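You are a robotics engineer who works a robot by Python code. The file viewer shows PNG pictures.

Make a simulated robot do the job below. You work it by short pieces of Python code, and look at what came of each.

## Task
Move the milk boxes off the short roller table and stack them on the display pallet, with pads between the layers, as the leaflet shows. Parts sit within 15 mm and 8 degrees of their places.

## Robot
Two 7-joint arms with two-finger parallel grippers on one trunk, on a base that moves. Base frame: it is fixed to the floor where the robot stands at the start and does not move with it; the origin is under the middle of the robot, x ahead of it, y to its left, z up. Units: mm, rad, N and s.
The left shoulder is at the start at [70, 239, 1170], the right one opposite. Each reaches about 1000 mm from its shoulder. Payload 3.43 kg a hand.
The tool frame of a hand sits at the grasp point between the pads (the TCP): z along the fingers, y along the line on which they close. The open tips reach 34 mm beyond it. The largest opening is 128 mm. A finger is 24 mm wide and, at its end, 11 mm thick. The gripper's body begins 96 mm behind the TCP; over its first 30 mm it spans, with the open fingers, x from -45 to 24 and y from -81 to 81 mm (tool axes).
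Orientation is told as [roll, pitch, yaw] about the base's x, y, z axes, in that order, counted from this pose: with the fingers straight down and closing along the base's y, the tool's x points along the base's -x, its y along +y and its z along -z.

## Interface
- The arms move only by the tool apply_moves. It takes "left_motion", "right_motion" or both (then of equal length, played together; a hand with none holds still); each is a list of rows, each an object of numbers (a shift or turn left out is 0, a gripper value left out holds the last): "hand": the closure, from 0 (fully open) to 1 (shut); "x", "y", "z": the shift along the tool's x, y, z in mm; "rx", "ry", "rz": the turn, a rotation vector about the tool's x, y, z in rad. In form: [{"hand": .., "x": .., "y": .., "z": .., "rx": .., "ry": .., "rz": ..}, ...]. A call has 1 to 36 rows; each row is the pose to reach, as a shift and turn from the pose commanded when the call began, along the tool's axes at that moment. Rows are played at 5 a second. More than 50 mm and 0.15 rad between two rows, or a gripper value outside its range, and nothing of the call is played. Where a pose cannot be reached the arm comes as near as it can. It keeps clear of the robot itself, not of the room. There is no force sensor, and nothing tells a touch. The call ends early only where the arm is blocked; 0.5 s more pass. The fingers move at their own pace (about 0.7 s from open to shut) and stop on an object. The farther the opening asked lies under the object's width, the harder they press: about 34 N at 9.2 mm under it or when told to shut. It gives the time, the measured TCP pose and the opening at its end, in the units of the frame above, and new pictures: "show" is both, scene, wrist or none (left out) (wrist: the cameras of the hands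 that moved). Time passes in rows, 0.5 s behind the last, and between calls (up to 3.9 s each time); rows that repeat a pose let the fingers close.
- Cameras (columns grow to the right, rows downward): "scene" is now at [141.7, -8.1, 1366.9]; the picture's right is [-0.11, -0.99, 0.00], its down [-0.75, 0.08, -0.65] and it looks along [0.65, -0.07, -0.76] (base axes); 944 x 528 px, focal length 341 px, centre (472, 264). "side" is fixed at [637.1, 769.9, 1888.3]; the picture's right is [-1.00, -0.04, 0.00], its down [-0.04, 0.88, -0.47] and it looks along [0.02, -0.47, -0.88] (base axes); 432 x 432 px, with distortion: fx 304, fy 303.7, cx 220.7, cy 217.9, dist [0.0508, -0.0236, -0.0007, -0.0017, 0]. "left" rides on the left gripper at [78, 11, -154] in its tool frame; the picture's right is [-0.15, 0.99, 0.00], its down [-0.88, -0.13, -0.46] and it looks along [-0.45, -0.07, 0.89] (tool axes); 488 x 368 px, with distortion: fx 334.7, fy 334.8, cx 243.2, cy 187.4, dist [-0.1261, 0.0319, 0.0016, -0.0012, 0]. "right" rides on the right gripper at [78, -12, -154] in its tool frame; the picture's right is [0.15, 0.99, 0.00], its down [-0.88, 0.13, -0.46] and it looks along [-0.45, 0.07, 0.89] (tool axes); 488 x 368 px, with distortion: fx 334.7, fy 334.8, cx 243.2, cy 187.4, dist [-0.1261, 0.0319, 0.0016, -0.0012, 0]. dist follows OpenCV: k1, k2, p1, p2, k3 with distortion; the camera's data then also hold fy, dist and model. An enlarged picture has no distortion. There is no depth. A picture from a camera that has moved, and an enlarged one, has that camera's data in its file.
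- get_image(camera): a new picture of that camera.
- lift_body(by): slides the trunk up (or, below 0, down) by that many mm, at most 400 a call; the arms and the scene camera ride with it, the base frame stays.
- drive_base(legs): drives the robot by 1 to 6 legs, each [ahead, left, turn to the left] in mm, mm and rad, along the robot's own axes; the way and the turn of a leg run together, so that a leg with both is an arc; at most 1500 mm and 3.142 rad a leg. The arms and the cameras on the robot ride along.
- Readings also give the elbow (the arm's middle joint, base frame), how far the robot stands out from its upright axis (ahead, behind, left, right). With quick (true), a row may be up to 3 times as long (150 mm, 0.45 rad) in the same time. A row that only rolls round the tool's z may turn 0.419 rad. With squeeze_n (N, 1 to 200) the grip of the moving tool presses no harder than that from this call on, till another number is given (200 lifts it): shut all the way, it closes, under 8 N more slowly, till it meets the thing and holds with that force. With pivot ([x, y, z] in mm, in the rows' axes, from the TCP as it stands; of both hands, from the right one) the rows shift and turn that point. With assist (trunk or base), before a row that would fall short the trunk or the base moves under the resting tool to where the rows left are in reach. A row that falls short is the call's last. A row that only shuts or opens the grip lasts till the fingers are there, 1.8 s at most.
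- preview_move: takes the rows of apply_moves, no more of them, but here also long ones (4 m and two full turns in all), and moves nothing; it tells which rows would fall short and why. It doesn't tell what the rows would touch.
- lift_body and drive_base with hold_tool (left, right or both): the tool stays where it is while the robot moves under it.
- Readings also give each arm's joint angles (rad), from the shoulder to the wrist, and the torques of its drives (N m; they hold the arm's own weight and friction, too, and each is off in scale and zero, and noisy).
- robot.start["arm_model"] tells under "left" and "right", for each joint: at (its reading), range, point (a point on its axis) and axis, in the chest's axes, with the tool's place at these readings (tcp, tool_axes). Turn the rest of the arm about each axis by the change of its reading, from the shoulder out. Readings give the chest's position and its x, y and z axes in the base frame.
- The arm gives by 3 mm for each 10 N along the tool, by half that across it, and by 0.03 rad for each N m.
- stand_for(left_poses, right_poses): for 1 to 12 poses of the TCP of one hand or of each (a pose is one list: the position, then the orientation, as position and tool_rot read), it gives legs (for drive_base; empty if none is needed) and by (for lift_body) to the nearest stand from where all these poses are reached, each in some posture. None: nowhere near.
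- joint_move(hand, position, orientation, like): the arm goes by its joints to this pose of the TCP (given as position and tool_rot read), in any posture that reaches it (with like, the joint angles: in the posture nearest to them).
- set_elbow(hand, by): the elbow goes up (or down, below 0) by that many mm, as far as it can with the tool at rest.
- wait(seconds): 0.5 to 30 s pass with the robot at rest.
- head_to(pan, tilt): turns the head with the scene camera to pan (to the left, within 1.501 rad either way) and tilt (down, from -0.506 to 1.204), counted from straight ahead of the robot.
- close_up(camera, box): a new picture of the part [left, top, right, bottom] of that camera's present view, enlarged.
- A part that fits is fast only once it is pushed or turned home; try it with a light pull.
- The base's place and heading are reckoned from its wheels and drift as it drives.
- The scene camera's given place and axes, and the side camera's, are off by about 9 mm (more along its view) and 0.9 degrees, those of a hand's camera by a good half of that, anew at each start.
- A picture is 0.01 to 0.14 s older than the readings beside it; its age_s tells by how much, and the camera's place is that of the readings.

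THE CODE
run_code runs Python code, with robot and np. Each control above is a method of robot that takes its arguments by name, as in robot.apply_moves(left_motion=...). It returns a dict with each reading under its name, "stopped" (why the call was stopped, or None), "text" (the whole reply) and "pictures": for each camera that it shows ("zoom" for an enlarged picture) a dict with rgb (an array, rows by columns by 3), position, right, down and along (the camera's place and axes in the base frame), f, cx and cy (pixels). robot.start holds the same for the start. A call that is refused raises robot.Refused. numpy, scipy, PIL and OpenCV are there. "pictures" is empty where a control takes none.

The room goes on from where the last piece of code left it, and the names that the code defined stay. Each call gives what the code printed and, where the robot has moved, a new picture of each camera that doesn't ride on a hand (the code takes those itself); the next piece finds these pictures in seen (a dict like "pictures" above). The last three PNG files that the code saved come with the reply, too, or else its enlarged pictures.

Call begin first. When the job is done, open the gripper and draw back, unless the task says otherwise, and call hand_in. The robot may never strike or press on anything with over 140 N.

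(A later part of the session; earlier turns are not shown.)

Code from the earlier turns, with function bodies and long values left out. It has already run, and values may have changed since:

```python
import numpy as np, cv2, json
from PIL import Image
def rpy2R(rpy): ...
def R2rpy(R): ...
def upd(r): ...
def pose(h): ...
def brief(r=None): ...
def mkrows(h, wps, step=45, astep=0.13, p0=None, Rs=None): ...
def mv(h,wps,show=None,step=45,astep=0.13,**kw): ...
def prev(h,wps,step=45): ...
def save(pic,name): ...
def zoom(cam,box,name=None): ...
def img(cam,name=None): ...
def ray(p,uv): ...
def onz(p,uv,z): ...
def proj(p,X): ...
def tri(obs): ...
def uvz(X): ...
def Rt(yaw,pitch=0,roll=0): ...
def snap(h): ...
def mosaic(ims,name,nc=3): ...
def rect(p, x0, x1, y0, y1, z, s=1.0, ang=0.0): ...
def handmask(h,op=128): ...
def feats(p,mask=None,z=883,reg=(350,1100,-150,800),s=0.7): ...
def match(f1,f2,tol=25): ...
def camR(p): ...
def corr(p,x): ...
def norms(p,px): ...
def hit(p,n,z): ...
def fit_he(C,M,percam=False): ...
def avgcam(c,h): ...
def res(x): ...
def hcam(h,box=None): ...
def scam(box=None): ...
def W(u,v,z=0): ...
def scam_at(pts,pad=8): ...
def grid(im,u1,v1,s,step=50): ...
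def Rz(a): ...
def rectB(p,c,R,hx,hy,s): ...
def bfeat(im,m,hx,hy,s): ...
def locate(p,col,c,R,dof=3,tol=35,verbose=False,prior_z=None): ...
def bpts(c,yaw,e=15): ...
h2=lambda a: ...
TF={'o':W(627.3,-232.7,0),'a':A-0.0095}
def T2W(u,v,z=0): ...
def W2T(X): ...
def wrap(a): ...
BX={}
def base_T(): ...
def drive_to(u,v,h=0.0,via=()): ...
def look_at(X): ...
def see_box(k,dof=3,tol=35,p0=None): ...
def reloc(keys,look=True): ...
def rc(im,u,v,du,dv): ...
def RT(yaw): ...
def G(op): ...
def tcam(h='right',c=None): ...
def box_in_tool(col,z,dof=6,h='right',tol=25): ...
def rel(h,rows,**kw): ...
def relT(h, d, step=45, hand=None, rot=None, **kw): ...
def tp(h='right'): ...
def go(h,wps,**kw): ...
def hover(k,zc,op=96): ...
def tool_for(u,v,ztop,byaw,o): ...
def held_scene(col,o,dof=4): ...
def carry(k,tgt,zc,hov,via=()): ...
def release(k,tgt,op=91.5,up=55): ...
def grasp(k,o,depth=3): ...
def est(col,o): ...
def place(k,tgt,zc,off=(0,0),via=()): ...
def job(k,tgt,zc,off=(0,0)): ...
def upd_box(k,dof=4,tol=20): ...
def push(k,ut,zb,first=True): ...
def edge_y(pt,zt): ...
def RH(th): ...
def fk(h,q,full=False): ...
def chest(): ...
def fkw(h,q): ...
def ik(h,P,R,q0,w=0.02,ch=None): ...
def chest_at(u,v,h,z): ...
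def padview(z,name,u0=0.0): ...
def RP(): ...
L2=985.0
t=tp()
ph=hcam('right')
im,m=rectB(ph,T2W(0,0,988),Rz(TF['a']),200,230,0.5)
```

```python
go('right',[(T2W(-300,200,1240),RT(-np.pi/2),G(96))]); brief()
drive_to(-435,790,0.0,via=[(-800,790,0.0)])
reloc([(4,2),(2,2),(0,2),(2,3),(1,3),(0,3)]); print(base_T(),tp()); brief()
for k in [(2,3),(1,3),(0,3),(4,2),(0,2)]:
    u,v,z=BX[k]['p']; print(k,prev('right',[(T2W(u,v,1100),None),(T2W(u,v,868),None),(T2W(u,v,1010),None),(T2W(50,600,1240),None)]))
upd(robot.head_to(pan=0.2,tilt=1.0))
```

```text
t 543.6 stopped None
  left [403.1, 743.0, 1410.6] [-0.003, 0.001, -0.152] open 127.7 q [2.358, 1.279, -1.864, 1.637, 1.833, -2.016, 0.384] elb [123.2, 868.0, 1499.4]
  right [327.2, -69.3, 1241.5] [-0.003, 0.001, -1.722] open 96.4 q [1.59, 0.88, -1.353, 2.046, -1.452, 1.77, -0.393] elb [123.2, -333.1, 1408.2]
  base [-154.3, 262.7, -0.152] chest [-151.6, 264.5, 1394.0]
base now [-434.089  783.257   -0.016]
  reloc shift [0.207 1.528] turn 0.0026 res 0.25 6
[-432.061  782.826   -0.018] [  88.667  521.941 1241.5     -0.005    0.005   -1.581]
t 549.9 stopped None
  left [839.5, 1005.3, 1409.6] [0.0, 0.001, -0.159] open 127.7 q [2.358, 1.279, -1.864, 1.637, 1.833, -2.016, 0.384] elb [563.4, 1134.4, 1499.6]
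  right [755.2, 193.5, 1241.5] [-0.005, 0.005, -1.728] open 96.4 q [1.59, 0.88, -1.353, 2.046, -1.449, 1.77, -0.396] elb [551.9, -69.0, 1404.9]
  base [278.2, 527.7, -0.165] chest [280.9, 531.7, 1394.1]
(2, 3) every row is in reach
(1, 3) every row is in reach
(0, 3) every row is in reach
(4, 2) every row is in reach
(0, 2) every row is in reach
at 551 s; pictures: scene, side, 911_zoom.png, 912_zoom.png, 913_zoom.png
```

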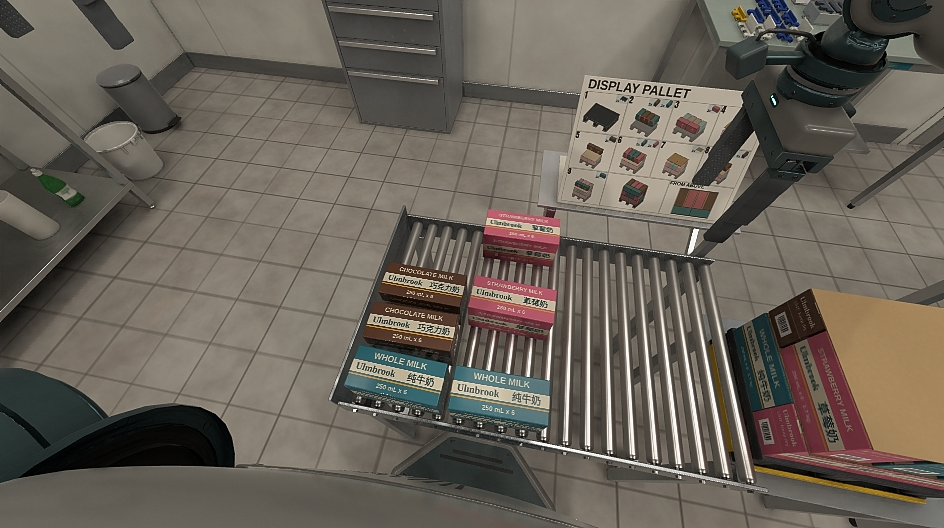

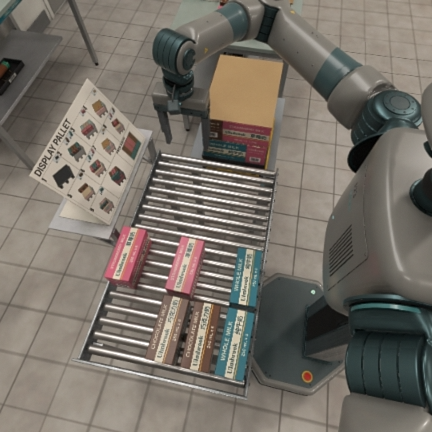

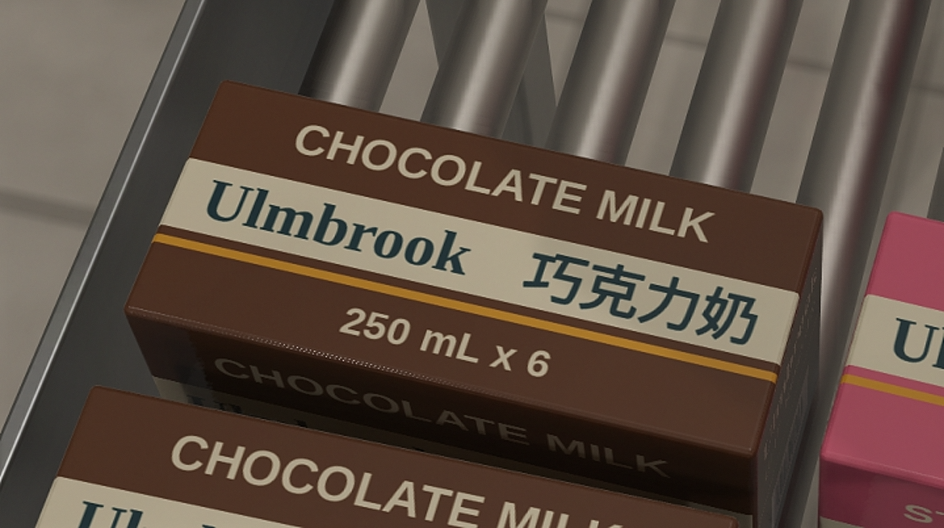

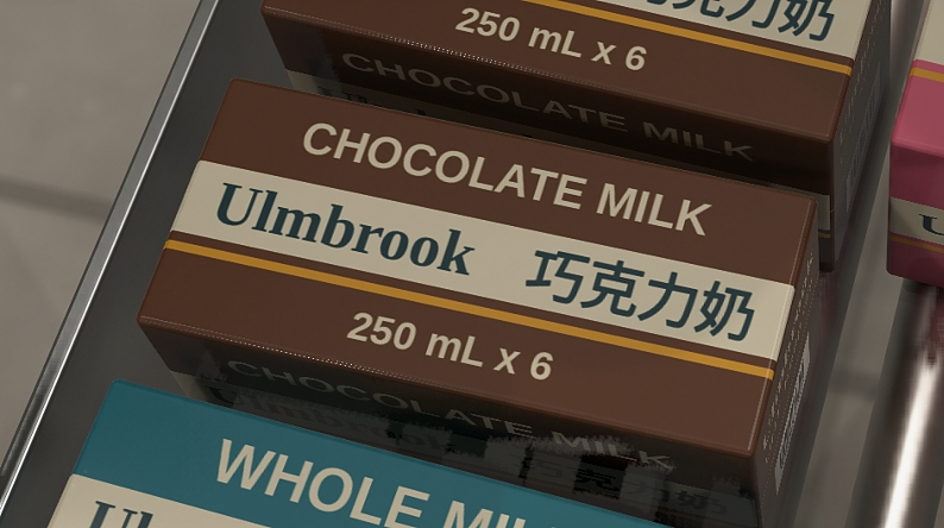

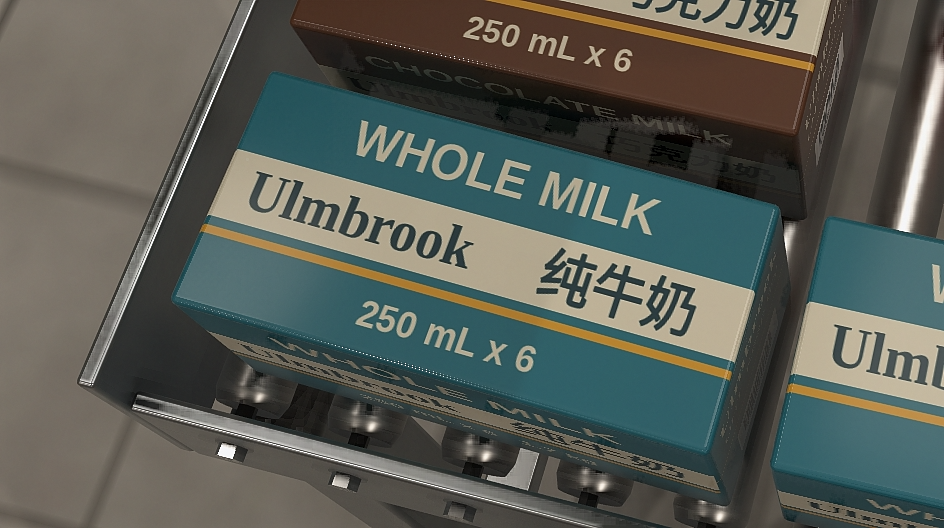

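```python
L3=L2+3.5+111
def refs():
    rl=[k for k,b in BX.items() if b['where']=='roller']
    pl_=[k for k,b in BX.items() if b['where']=='pallet' and b['p'][2]>1090]
    return rl,pl_
def reloc_any():
    rl,pl_=refs()
    if len(rl)>=2: return reloc(rl)
    return reloc(pl_)
def job3(k,tgt,off=(0,0),left=True):
    print('BOX',k,BX[k]['col'],'->',tgt)
    if left and base_T()[1]<720:
        cur=tp(); go('right',[(T2W(cur[0],cur[1],1240),None),(T2W(30,380,1240),RT(-np.pi/2),G(96))])
        drive_to(-432,785,0.0); reloc_any()
    elif tp()[1]<300:
        cur=tp(); go('right',[(T2W(cur[0],cur[1],1240),None),(T2W(30,380,1240),RT(-np.pi/2),G(96))])
    o,p=hover(k,1100); grasp(k,o)
    relT('right',[0,0,1020-tp()[2]],step=30)
    go('right',[(T2W(30,base_T()[1]-260,1240),RT(-np.pi/2))],step=40)
    if base_T()[1]>720:
        drive_to(-428,625,0.0); reloc_any()
    look_at(T2W(0,0,1070))
    return place(k,tgt,1240,off)
p=job3((2,3),(43,-154.5,L3,-np.pi/2)); save(p,'a.png'); brief()
```

```text
BOX (2, 3) B -> (43, -154.5, 1099.5, -1.5707963267948966)
hover [ 68.174 975.316 925.7    -0.002  -0.003  -1.589] open 96.4 box in tool [ 1.294 -0.041 52.796] [0.004 0.004 0.001] 309 0.17
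  down [-0.953  1.22  -3.064] [0.003 0.004 0.001]
  lifted [-0.668 -0.666 -3.278] [0.002 0.005 0.003] open 85.7
base now [-429.822  628.799    0.007]
  reloc shift [2.163 0.478] turn 0.0011 res 0.27 5
  in hand [-0.652 -0.66  -3.285] [0.002 0.004 0.004] 85.7
  held: by arm [  43.858 -151.398 1143.19    -1.568] scene [  41.446 -150.055 1144.733   -1.57 ] 240 0.12
  held: by arm [  43.761 -155.556 1106.19    -1.568] scene [  41.173 -154.081 1106.549   -1.57 ] 245 0.11
  held: by arm [  44.274 -155.682 1099.988   -1.572] scene [  41.787 -153.785 1100.311   -1.57 ] 251 0.12
  released [  45.581 -154.019 1093.5     -0.002   -0.008    3.137] 91.7
  placed: hand [  44.253 -156.076 1098.989] -1.57 tilt [0.004 0.005]
  placed: scene [  42.09  -154.643 1099.546] -1.569 268
  error [-0.91  -0.143  0.046] 0.002
t 582.6 stopped None
  left [812.1, 857.7, 1412.7] [0.0, 0.002, -0.143] open 127.7 q [2.354, 1.283, -1.871, 1.642, 1.829, -2.005, 0.384] elb [529.8, 982.9, 1500.5]
  right [614.8, -470.1, 1147.8] [0.0, -0.005, 2.992] open 91.7 q [1.3, 1.443, -1.283, 1.171, -1.611, 1.58, -0.269] elb [319.9, -302.3, 1384.2]
  base [257.9, 374.9, -0.14] chest [262.6, 372.0, 1400.2]
at 583 s; pictures: scene, side, a.png
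```

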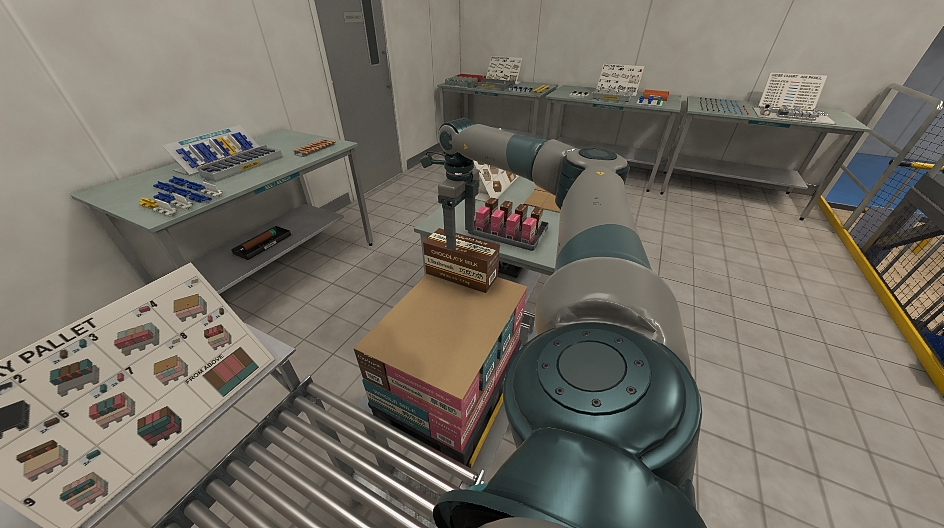

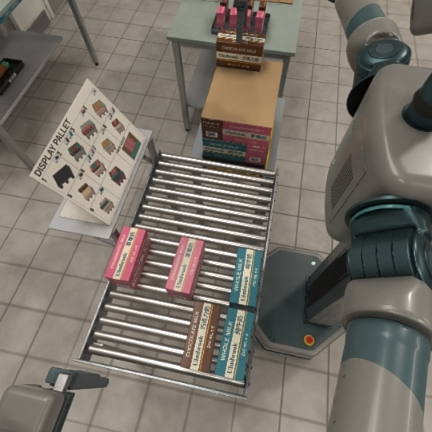

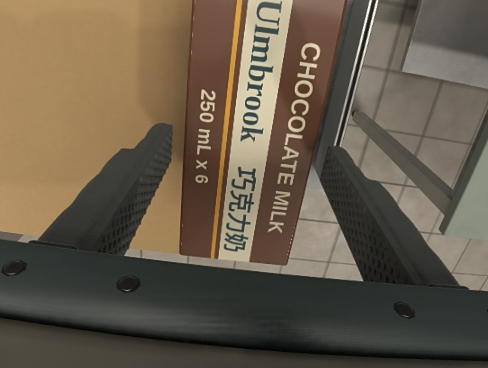

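```python
p=job3((2,2),(43,-51.3,L3,-np.pi/2),left=False)
p=job3((4,2),(43,51.8,L3,-np.pi/2),left=True); save(p,'a.png'); brief()
```

```text
BOX (2, 2) P -> (43, -51.3, 1099.5, -1.5707963267948966)
hover [ 67.856 763.527 923.4    -0.002   0.002  -1.602] open 96.1 box in tool [-2.493  0.385 51.773] [ 0.001 -0.003 -0.   ] 345 0.19
  down [ 1.693 -0.176 -1.411] [-0.001 -0.002 -0.   ]
  lifted [ 1.668 -1.216 -1.39 ] [ 0.    -0.001  0.001] open 85.5
  in hand [ 1.687 -1.22  -1.437] [ 0.002 -0.001  0.001] 85.5
  held: by arm [  41.97   -47.859 1143.554   -1.571] scene [  41.175  -47.235 1142.801   -1.57 ] 271 0.08
  held: by arm [  43.154  -49.707 1108.85    -1.571] scene [  41.091  -49.201 1109.901   -1.57 ] 284 0.14
  held: by arm [  46.041  -52.107 1098.836   -1.57 ] scene [  43.169  -50.062 1100.237   -1.571] 272 0.12
  released [  43.686  -52.217 1095.5     -0.005    0.006   -3.141] 91.6
  placed: hand [  45.276  -50.847 1098.763] -1.57 tilt [-0.002 -0.009]
  placed: scene [  43.8    -50.794 1099.211] -1.569 287
  error [ 0.8    0.506 -0.289] 0.002
BOX (4, 2) P -> (43, 51.8, 1099.5, -1.5707963267948966)
base now [-432.026  781.37    -0.006]
  reloc shift [-0.214  0.115] turn -0.0004 res 0.55 4
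hover [281.781 763.499 924.6     0.001  -0.003  -1.563] open 96.1 box in tool [-0.138  0.061 52.376] [ 0.002  0.002 -0.004] 333 0.2
  down [ 1.19  -1.396 -2.428] [-0.     0.002  0.005]
  lifted [ 1.47  -1.194 -2.532] [0.001 0.005 0.004] open 86.1
base now [-424.361  630.35     0.006]
  reloc shift [2.825 0.829] turn 0.0025 res 0.62 3
  in hand [ 1.499 -1.191 -2.495] [0.001 0.004 0.004] 86.1
  held: by arm [  44.302   52.7   1144.797   -1.571] scene [  41.602   53.679 1145.387   -1.571] 292 0.07
  held: by arm [  44.643   51.739 1107.797   -1.571] scene [  42.514   52.452 1107.518   -1.571] 293 0.12
  held: by arm [  43.562   52.293 1100.089   -1.57 ] scene [  42.322   52.396 1099.256   -1.571] 307 0.07
  released [  42.698   49.469 1092.5      0.007   -0.003   -3.141] 91.8
  placed: hand [  44.346   51.807 1099.444] -1.572 tilt [0.011 0.   ]
  placed: scene [  42.287   52.27  1099.166] -1.571 298
  error [-0.713  0.47  -0.334] 0.0
t 655.3 stopped None
  left [816.9, 861.2, 1410.9] [0.002, 0.003, -0.139] open 127.7 q [2.332, 1.293, -1.857, 1.656, 1.822, -1.997, 0.387] elb [533.8, 987.0, 1502.5]
  right [645.2, -264.5, 1149.0] [0.007, -0.003, 3.001] open 91.8 q [1.232, 1.489, -1.264, 1.845, -1.613, 1.55, 0.354] elb [305.5, -301.3, 1396.7]
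  base [265.0, 376.1, -0.14] chest [268.1, 373.3, 1407.2]
at 655 s; pictures: scene, side, a.png
```

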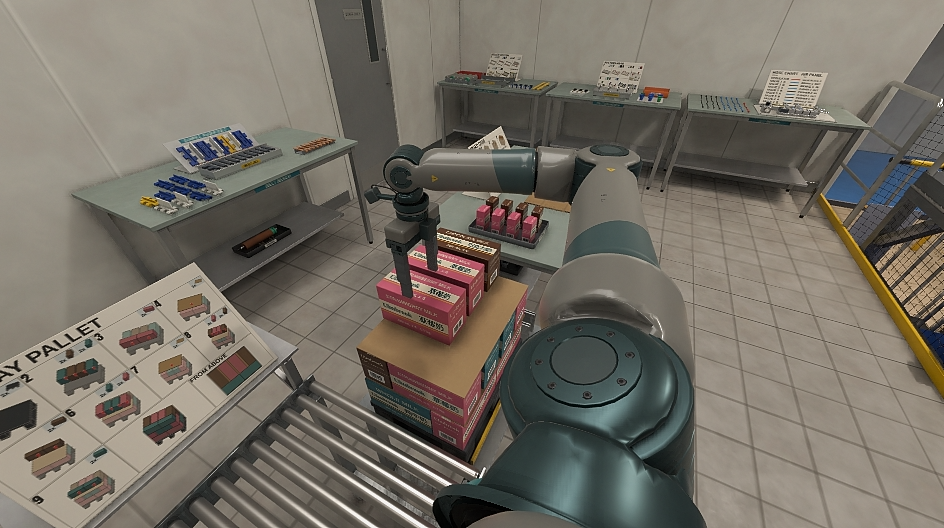

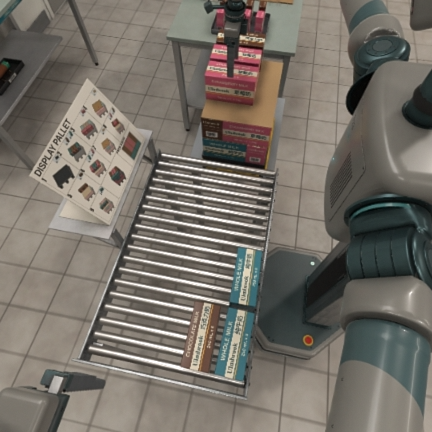

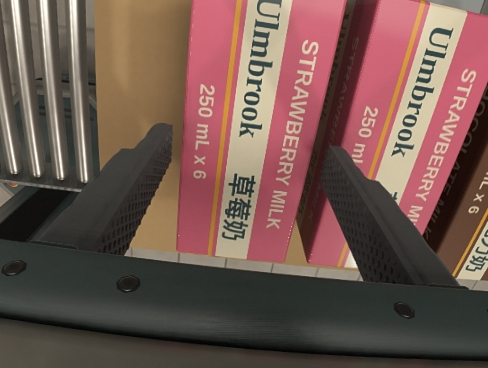

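```python
def reloc_any():
    rl,pl_=refs()
    if len(rl)>=3: return reloc(rl)
    if base_T()[1]>720 and len(rl)>=1: return reloc(rl)
    ok=reloc(pl_)
    if not ok and rl: ok=reloc(rl)
    assert ok
    return ok
p=job3((1,3),(43,155,L3,-np.pi/2),left=True); save(p,'a.png'); brief()
```

```text
BOX (1, 3) B -> (43, 155, 1099.5, -1.5707963267948966)
base now [-430.574  782.102    0.005]
  reloc shift [1.078 0.172] turn 0.0010 res 0.64 3
hover [-40.216 974.653 926.5     0.     -0.002  -1.569] open 95.6 box in tool [ 1.273  1.822 53.623] [ 0.005  0.001 -0.003] 327 0.17
  down [ 0.054 -2.333 -4.583] [0.001 0.004 0.005]
  lifted [ 0.101 -0.656 -4.482] [0.003 0.001 0.006] open 85.6
base now [-429.564  629.034    0.004]
  reloc shift [-0.103  0.323] turn -0.0007 res 0.06 3
  in hand [ 0.079 -0.652 -4.457] [ 0.003 -0.     0.006] 85.6
  held: by arm [  43.222  155.685 1142.554   -1.574] scene [  40.305  156.376 1142.223   -1.575] 269 0.12
  held: by arm [  45.77   152.71  1106.155   -1.565] scene [  42.767  154.106 1106.118   -1.565] 261 0.11
  held: by arm [  44.761  154.882 1100.256   -1.563] scene [  42.794  155.301 1099.682   -1.564] 260 0.14
  released [  44.839  152.523 1092.2      0.009    0.003   -3.13 ] 92.0
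  placed: hand [  45.244  154.271 1100.272] -1.565 tilt [ 0.012 -0.004]
  placed: scene [  42.587  155.273 1099.691] -1.565 304
  error [-0.413  0.273  0.191] 0.006
t 694.3 stopped None
  left [810.6, 861.4, 1411.5] [-0.002, 0.002, -0.137] open 127.7 q [2.33, 1.302, -1.871, 1.67, 1.817, -1.981, 0.389] elb [526.6, 988.5, 1508.3]
  right [662.8, -162.5, 1148.6] [0.009, 0.003, 3.01] open 92.0 q [1.328, 1.382, -1.382, 2.042, -1.644, 1.55, 0.651] elb [352.0, -301.6, 1395.4]
  base [261.2, 375.6, -0.139] chest [264.5, 372.9, 1416.1]
at 694 s; pictures: scene, side, a.png
```

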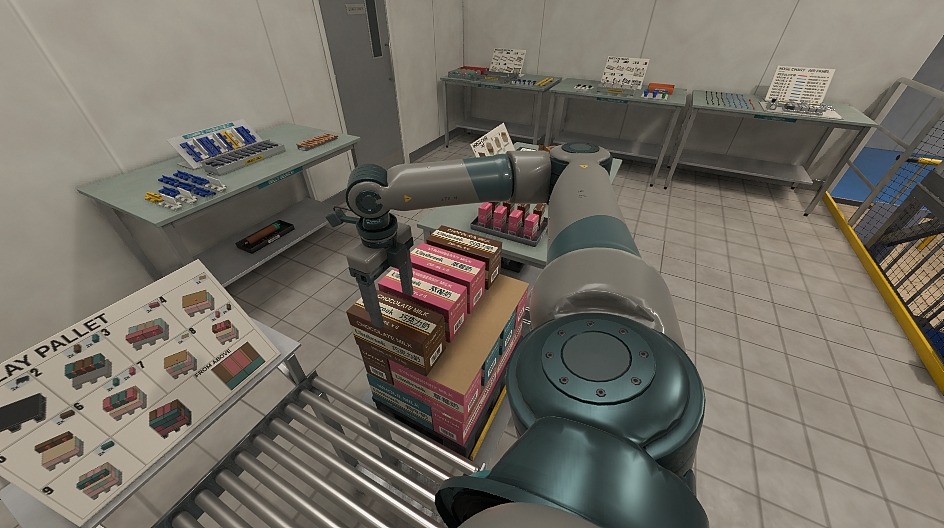

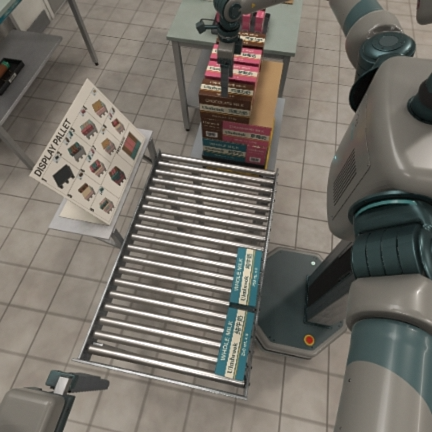

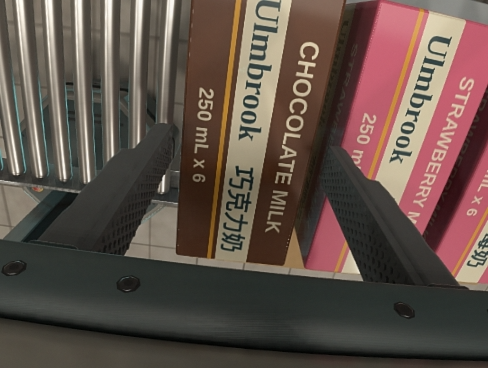

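```python
def job4(k,tgt,off=(0,0)):
    print('BOX',k,BX[k]['col'],'->',tgt)
    cur=tp(); go('right',[(T2W(cur[0],cur[1],1240),None),(T2W(base_T()[0]+460,380,1240),RT(-np.pi/2),G(96))])
    drive_to(-445,770,0.0); reloc_any()
    o,p=hover(k,1100); grasp(k,o)
    relT('right',[0,0,1020-tp()[2]],step=30)
    go('right',[(T2W(30,base_T()[1]-220,1240),RT(-np.pi/2))],step=40)
    drive_to(-535,570,0.0); reloc_any()
    look_at(T2W(-50,0,1070))
    return place(k,tgt,1240,off)
p=job4((0,3),(-116,-99.3,L3,0.0)); save(p,'a.png'); brief()
```

```text
BOX (0, 3) T -> (-116, -99.3, 1099.5, 0.0)
base now [-445.425  768.322    0.005]
  reloc shift [ 0.844 -1.693] turn 0.0001 res 0.2 2
hover [-144.441  976.431  922.4      0.003    0.003   -1.598] open 95.4 box in tool [-2.587 -1.096 51.639] [ 0.004 -0.004  0.   ] 284 0.16
  down [ 0.66  -1.848 -0.858] [ 0.004 -0.003  0.001]
  lifted [ 0.767 -0.939 -1.037] [ 0.001 -0.003  0.001] open 85.9
base now [-533.739  568.786   -0.001]
  reloc shift [0.608 0.884] turn 0.0000 res 0.14 4
  in hand [ 0.774 -0.936 -0.966] [-0.    -0.003  0.001] 85.9
  held: by arm [-116.859  -99.131 1144.47     0.001] scene [-118.049  -98.774 1144.431    0.001] 278 0.12
  held: by arm [-114.27   -99.566 1106.67     0.001] scene [-115.226  -99.242 1106.585    0.001] 271 0.11
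  held: by arm [-114.469  -98.885 1098.967    0.001] scene [-116.266 -100.098 1099.345   -0.   ] 263 0.13
  released [-113.982 -101.437 1097.4     -0.       0.002   -1.569] 91.6
  placed: hand [-114.489 -100.358 1099.258] 0.001 tilt [-0.001 -0.002]
  placed: scene [-116.556  -99.58  1099.456] 0.001 288
  error [-0.556 -0.28  -0.044] 0.001
t 733.1 stopped None
  left [706.2, 813.2, 1411.6] [0.0, 0.002, -0.146] open 127.7 q [2.309, 1.314, -1.864, 1.684, 1.808, -1.967, 0.391] elb [420.1, 943.8, 1513.6]
  right [471.8, -393.4, 1152.7] [0.0, 0.002, -1.712] open 91.6 q [1.208, 1.623, -1.323, 1.716, -1.567, 1.452, -1.48] elb [134.1, -342.3, 1427.9]
  base [150.8, 329.7, -0.144] chest [154.6, 330.0, 1424.1]
at 733 s; pictures: scene, side, a.png
```

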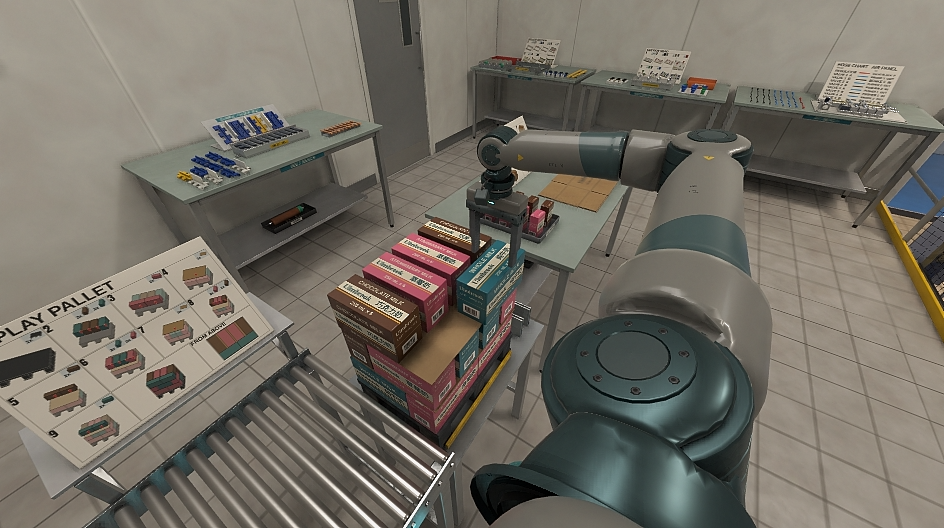

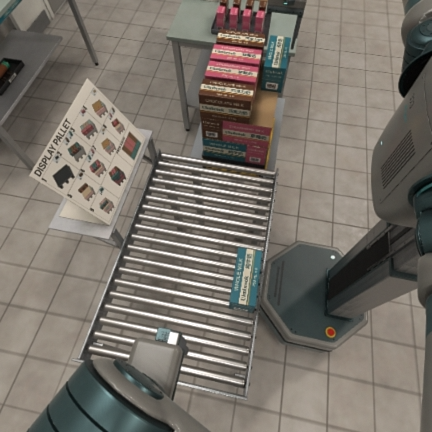

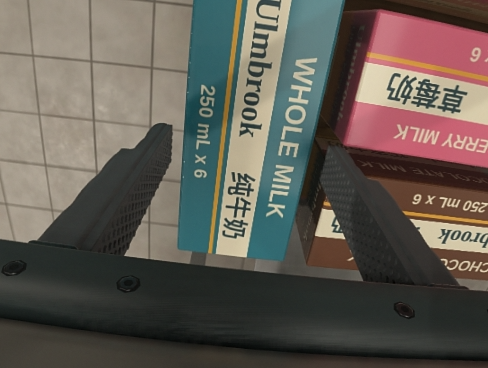

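```python
k=(0,2); tgt=(-116,99.3,L3,0.0)
cur=tp(); go('right',[(T2W(cur[0],cur[1],1240),None),(T2W(-60,380,1240),RT(-np.pi/2),G(96))])
u,v,z=BX[k]['p']; t=prev('right',[(T2W(u,v,1100),None),(T2W(u,v,868),None),(T2W(u,v,1020),None),(T2W(-60,380,1240),None)]); print(t)
if 'every row' in t:
    o,p=hover(k,1100); grasp(k,o)
    relT('right',[0,0,1020-tp()[2]],step=30)
    go('right',[(T2W(-60,400,1240),RT(-np.pi/2))],step=40)
    p=place(k,tgt,1240,(0,10))
else:
    p=job4(k,tgt,(0,10))
save(p,'a.png'); brief()
```

```text
every row is in reach
hover [-145.703  763.286  923.4      0.003    0.      -1.551] open 96.0 box in tool [-1.063 -1.871 51.789] [ 0.003 -0.002 -0.002] 276 0.21
  down [ 0.47  -0.396 -2.595] [ 0.003 -0.002 -0.002]
  lifted [ 0.462 -0.93  -2.691] [ 0.001 -0.001 -0.001] open 85.9
  in hand [ 0.481 -0.951 -2.668] [-0.    -0.001 -0.001] 85.9
  held: by arm [-115.234  114.191 1145.172   -0.004] scene [-116.397  114.474 1145.117   -0.004] 194 0.19
  held: by arm [-115.13    98.041 1106.471   -0.001] scene [-115.727   98.83  1106.183   -0.004] 172 0.16
  held: by arm [-116.205   99.216 1099.869   -0.004] scene [-116.929   99.724 1099.732   -0.005] 174 0.16
  released [-114.268   98.165 1093.9     -0.001    0.      -1.567] 91.7
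  placed: hand [-114.511  100.037 1098.575] -0.004 tilt [-0.001 -0.001]
  placed: scene [-117.068   99.829 1099.626] -0.005 228
  error [-1.068  0.529  0.126] -0.005
t 761.1 stopped None
  left [705.7, 812.9, 1411.3] [-0.003, 0.002, -0.146] open 127.7 q [2.32, 1.312, -1.878, 1.686, 1.81, -1.965, 0.391] elb [418.3, 943.0, 1514.9]
  right [501.0, -194.6, 1148.3] [0.001, 0.0, -1.71] open 91.7 q [1.194, 1.475, -1.286, 2.183, -1.653, 1.515, -0.871] elb [195.4, -344.7, 1405.7]
  base [150.8, 329.7, -0.144] chest [154.5, 330.0, 1425.0]
at 761 s; pictures: scene, side, a.png
```

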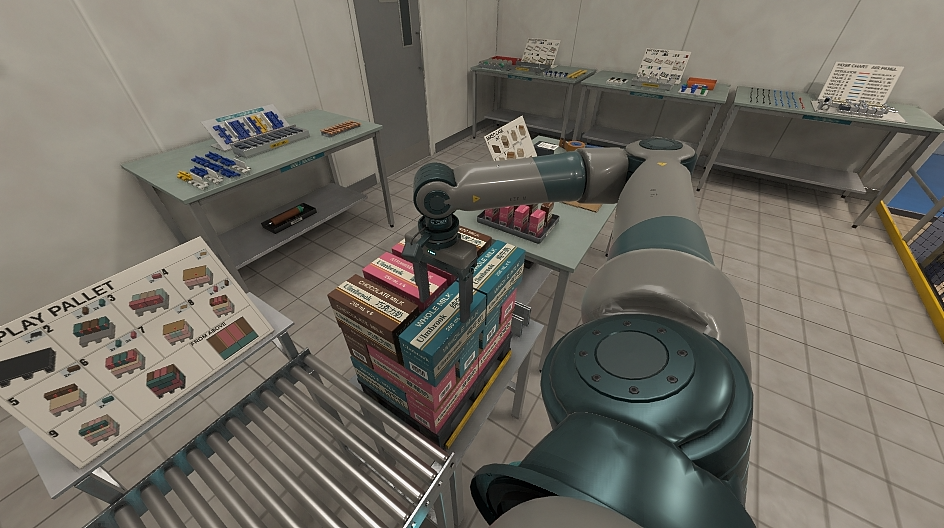

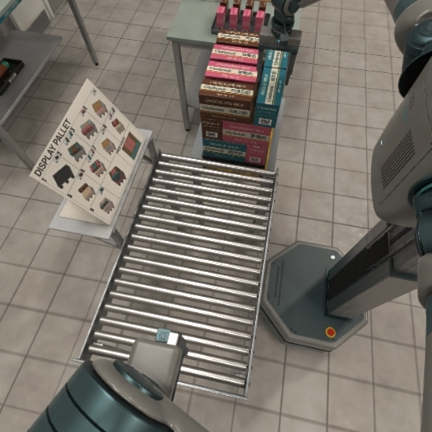

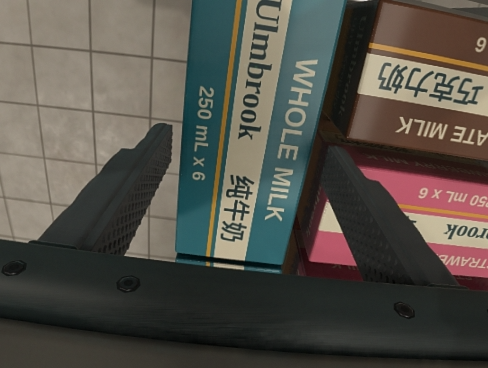

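```python
cur=tp(); go('right',[(T2W(cur[0],cur[1],1230),None),(T2W(-120,-60,1260),None)])
drive_to(-580,430,0.0,via=[(-580,570,0.0)]); reloc([(2,3),(2,2),(4,2),(1,3),(0,2),(0,3)]); print(base_T())
go('right',[(T2W(-186,100,1230),RT(0),G(100))])
push((0,2),-100.5,L3-111)
push((0,3),-100.5,L3-111,first=False); brief()
save(scam_at([T2W(a,b,z) for a in(-200,150) for b in(-200,200) for z in (950,1120)]),'a.png')
```

```text
base now [-582.204  426.45     0.001]
  reloc shift [-0.016  0.018] turn 0.0012 res 0.23 6
[-581.682  427.357   -0.   ]
  push from [-184.951   99.08  1041.2      0.       0.       0.003]
  at [-158.916   99.973 1043.5      0.       0.       0.005]
  box (0, 2) [-106.066   99.25  1099.809] 0.004 49
  at [-157.501   99.973 1042.3      0.       0.       0.005]
  box (0, 2) [-103.186   99.168 1099.73 ] 0.003 50
  at [-153.669   99.308 1042.7      0.       0.       0.005]
  box (0, 2) [ -99.726   98.652 1099.58 ] 0.003 44
  box (0, 2) [ -99.482   98.733 1099.543] 0.003 114
  push from [-185.211  -98.443 1045.1      0.       0.       0.003]
  at [-160.151 -101.327 1043.5      0.002    0.002    0.005]
  box (0, 3) [-106.817 -100.272 1098.879] 0.003 91
  at [-156.785 -100.846 1044.6      0.       0.002    0.003]
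  box (0, 3) [-101.927 -100.316 1099.07 ] 0.002 80
  at [-156.573 -100.916 1044.6      0.       0.002    0.003]
  box (0, 3) [-101.881 -100.155 1099.28 ] 0.002 82
  box (0, 3) [ -99.229 -100.069 1099.578] 0.002 200
t 785.6 stopped None
  left [638.1, 679.6, 1412.2] [0.001, 0.004, -0.145] open 127.7 q [2.32, 1.311, -1.876, 1.682, 1.812, -1.967, 0.391] elb [354.1, 810.3, 1511.5]
  right [403.2, -384.8, 1044.0] [0.0, 0.0, -0.139] open 99.6 q [0.855, 1.538, -1.26, 2.056, -1.789, 1.223, -2.594] elb [98.9, -479.4, 1399.9]
  base [83.0, 196.6, -0.142] chest [88.2, 196.1, 1423.2]
at 786 s; pictures: scene, side, a.png
```

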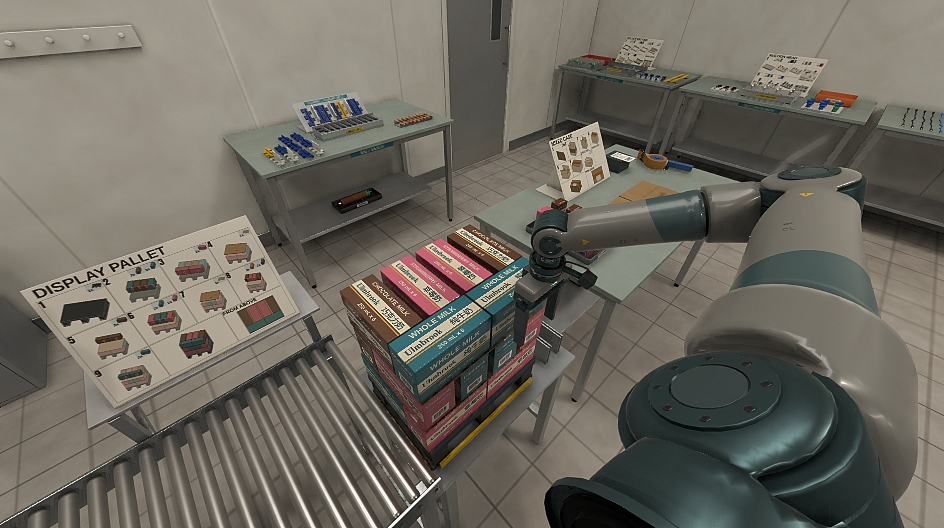

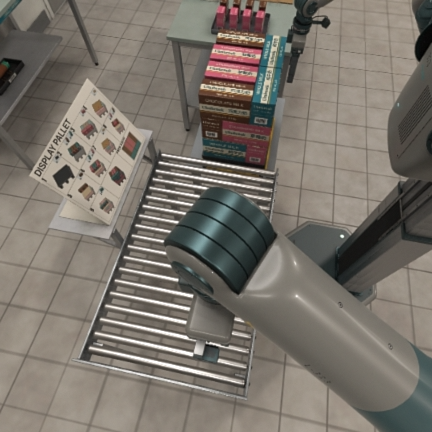

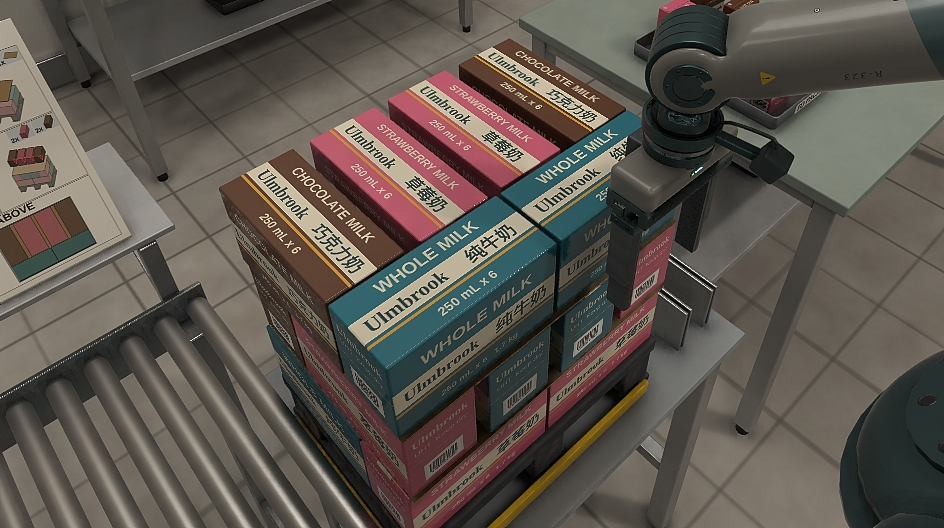

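```python
relT('right',[-50,0,0],step=25)
cur=tp(); go('right',[(T2W(cur[0],cur[1],1260),None,G(128))])
drive_to(-850,330,0.0,via=[(-850,430,0.0)])
upd(robot.lift_body(by=-150)); upd(robot.wait(seconds=3))
for k in [(2,3),(2,2),(4,2),(1,3),(0,2),(0,3)]: pass
reloc([(2,3),(2,2),(4,2),(1,3),(0,2),(0,3)])
look_at(T2W(-50,50,930))
for k in [(2,3),(2,2),(4,2),(1,3),(0,2),(0,3)]: upd_box(k)
pv=scam_at([T2W(a,b,z) for a in(-160,160) for b in(-215,215) for z in (700,1110)]); save(pv,'a.png')
Rz_=Rz(TF['a'])
pf=scam_at([T2W(-145,b,z) for b in(-215,215) for z in (720,1110)])
im,m=rectB(pf,T2W(-143,0,915),Rz_@np.array([[0,0,-1],[0,1,0],[1,0,0.]]),215,230,0.6)
def rcz(im,c0,c1,z0,z1,h=230): cv2.rectangle(im,(int((h-c1)/0.6),int((1130-z1)/0.6)),(int((h-c0)/0.6),int((1130-z0)/0.6)),(0,255,0),1)
for z0 in (759,988.5):
    for v in(-99,99): rcz(im,v-97,v+97,z0,z0+111)
for v in (-153,-51,51,153): rcz(im,v-43,v+43,874,985)
pl_=scam_at([T2W(a,197,z) for a in(-170,170) for z in (720,1110)])
im2,m=rectB(pl_,T2W(0,197,915),Rz_@np.array([[0,1,0],[0,0,1],[1,0,0.]]),215,180,0.6)
for z0 in (759,988.5): rcz(im2,-53,141,z0,z0+111,180); rcz(im2,-143,-57,z0,z0+111,180)
rcz(im2,55,141,874,985,180); rcz(im2,-143,51,874,985,180)
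Image.fromarray(np.hstack([im2,im])).save('b.png'); brief()
```

```text
base now [-847.79   332.861    0.004]
  reloc shift [ 2.599 -0.054] turn 0.0011 res 0.77 6
  box (2, 3) [  42.61  -154.788 1099.142] -1.57 341
  box (2, 2) [  44.057  -50.666 1099.111] -1.57 374
  box (4, 2) [  43.188   52.438 1098.817] -1.572 379
  box (1, 3) [  43.333  155.084 1099.157] -1.565 353
  box (0, 2) [ -99.781   98.465 1099.236] 0.004 326
  box (0, 3) [ -99.515 -100.278 1099.174] 0.002 307
t 799.6 stopped None
  left [358.2, 623.2, 1260.9] [-0.001, 0.001, -0.142] open 127.7 q [2.318, 1.312, -1.876, 1.684, 1.81, -1.963, 0.391] elb [74.2, 751.6, 1361.9]
  right [75.9, -431.5, 1109.9] [0.001, 0.0, -0.136] open 127.9 q [1.098, 1.737, -0.927, 2.229, -1.403, 1.662, -2.621] elb [-247.6, -526.8, 1312.9]
  base [-193.8, 140.8, -0.138] chest [-191.0, 138.8, 1274.2]
at 800 s; pictures: scene, side, a.png, b.png
```

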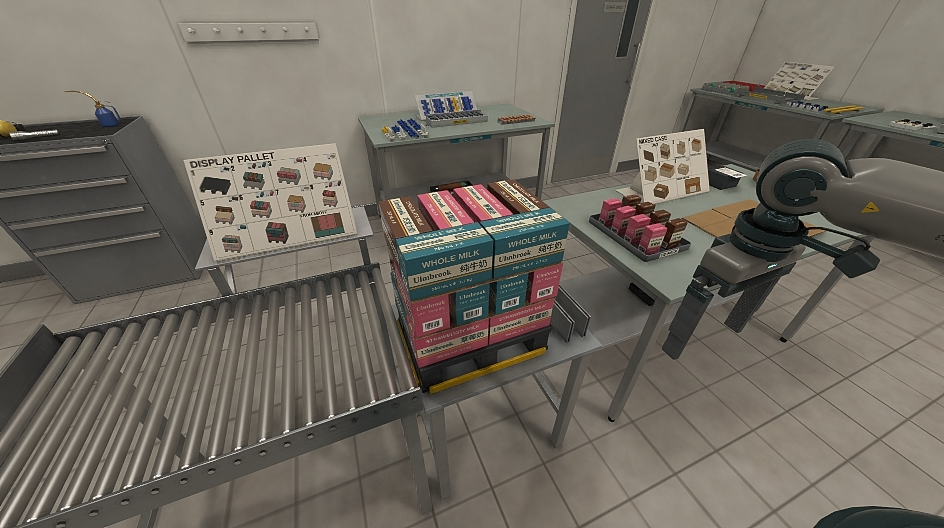

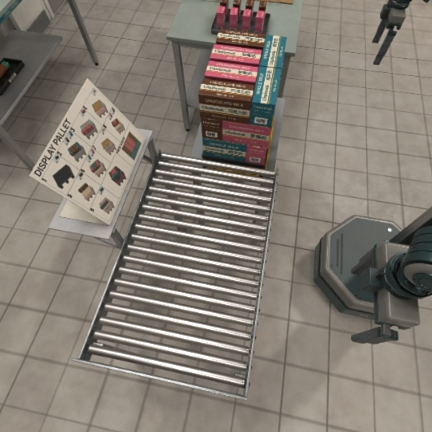

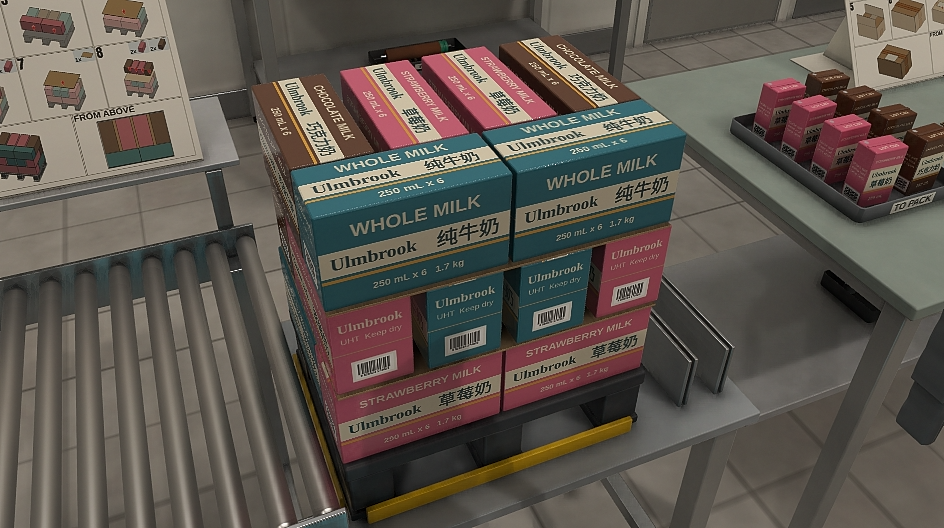

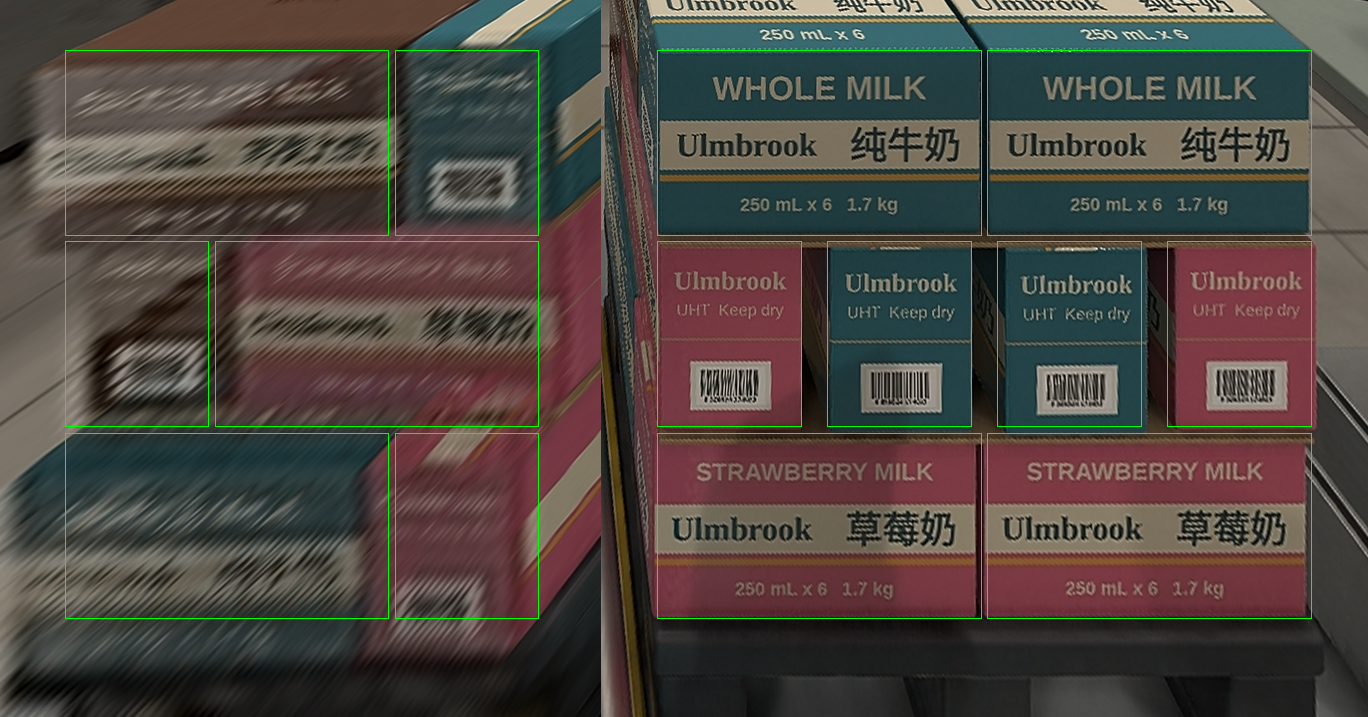

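```python
zoom('side',[170,25,320,180],'a.png')
```

```text
at 800 s; pictures: a.png
```

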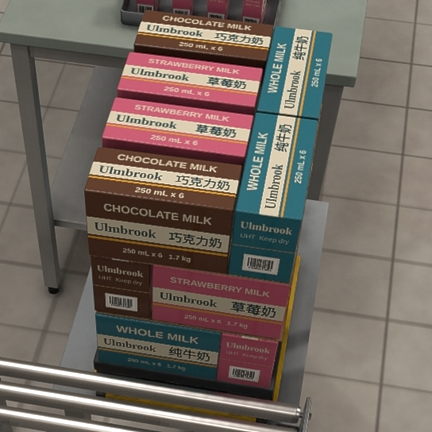

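Request:
hand_in()

```text
Handed in.
```

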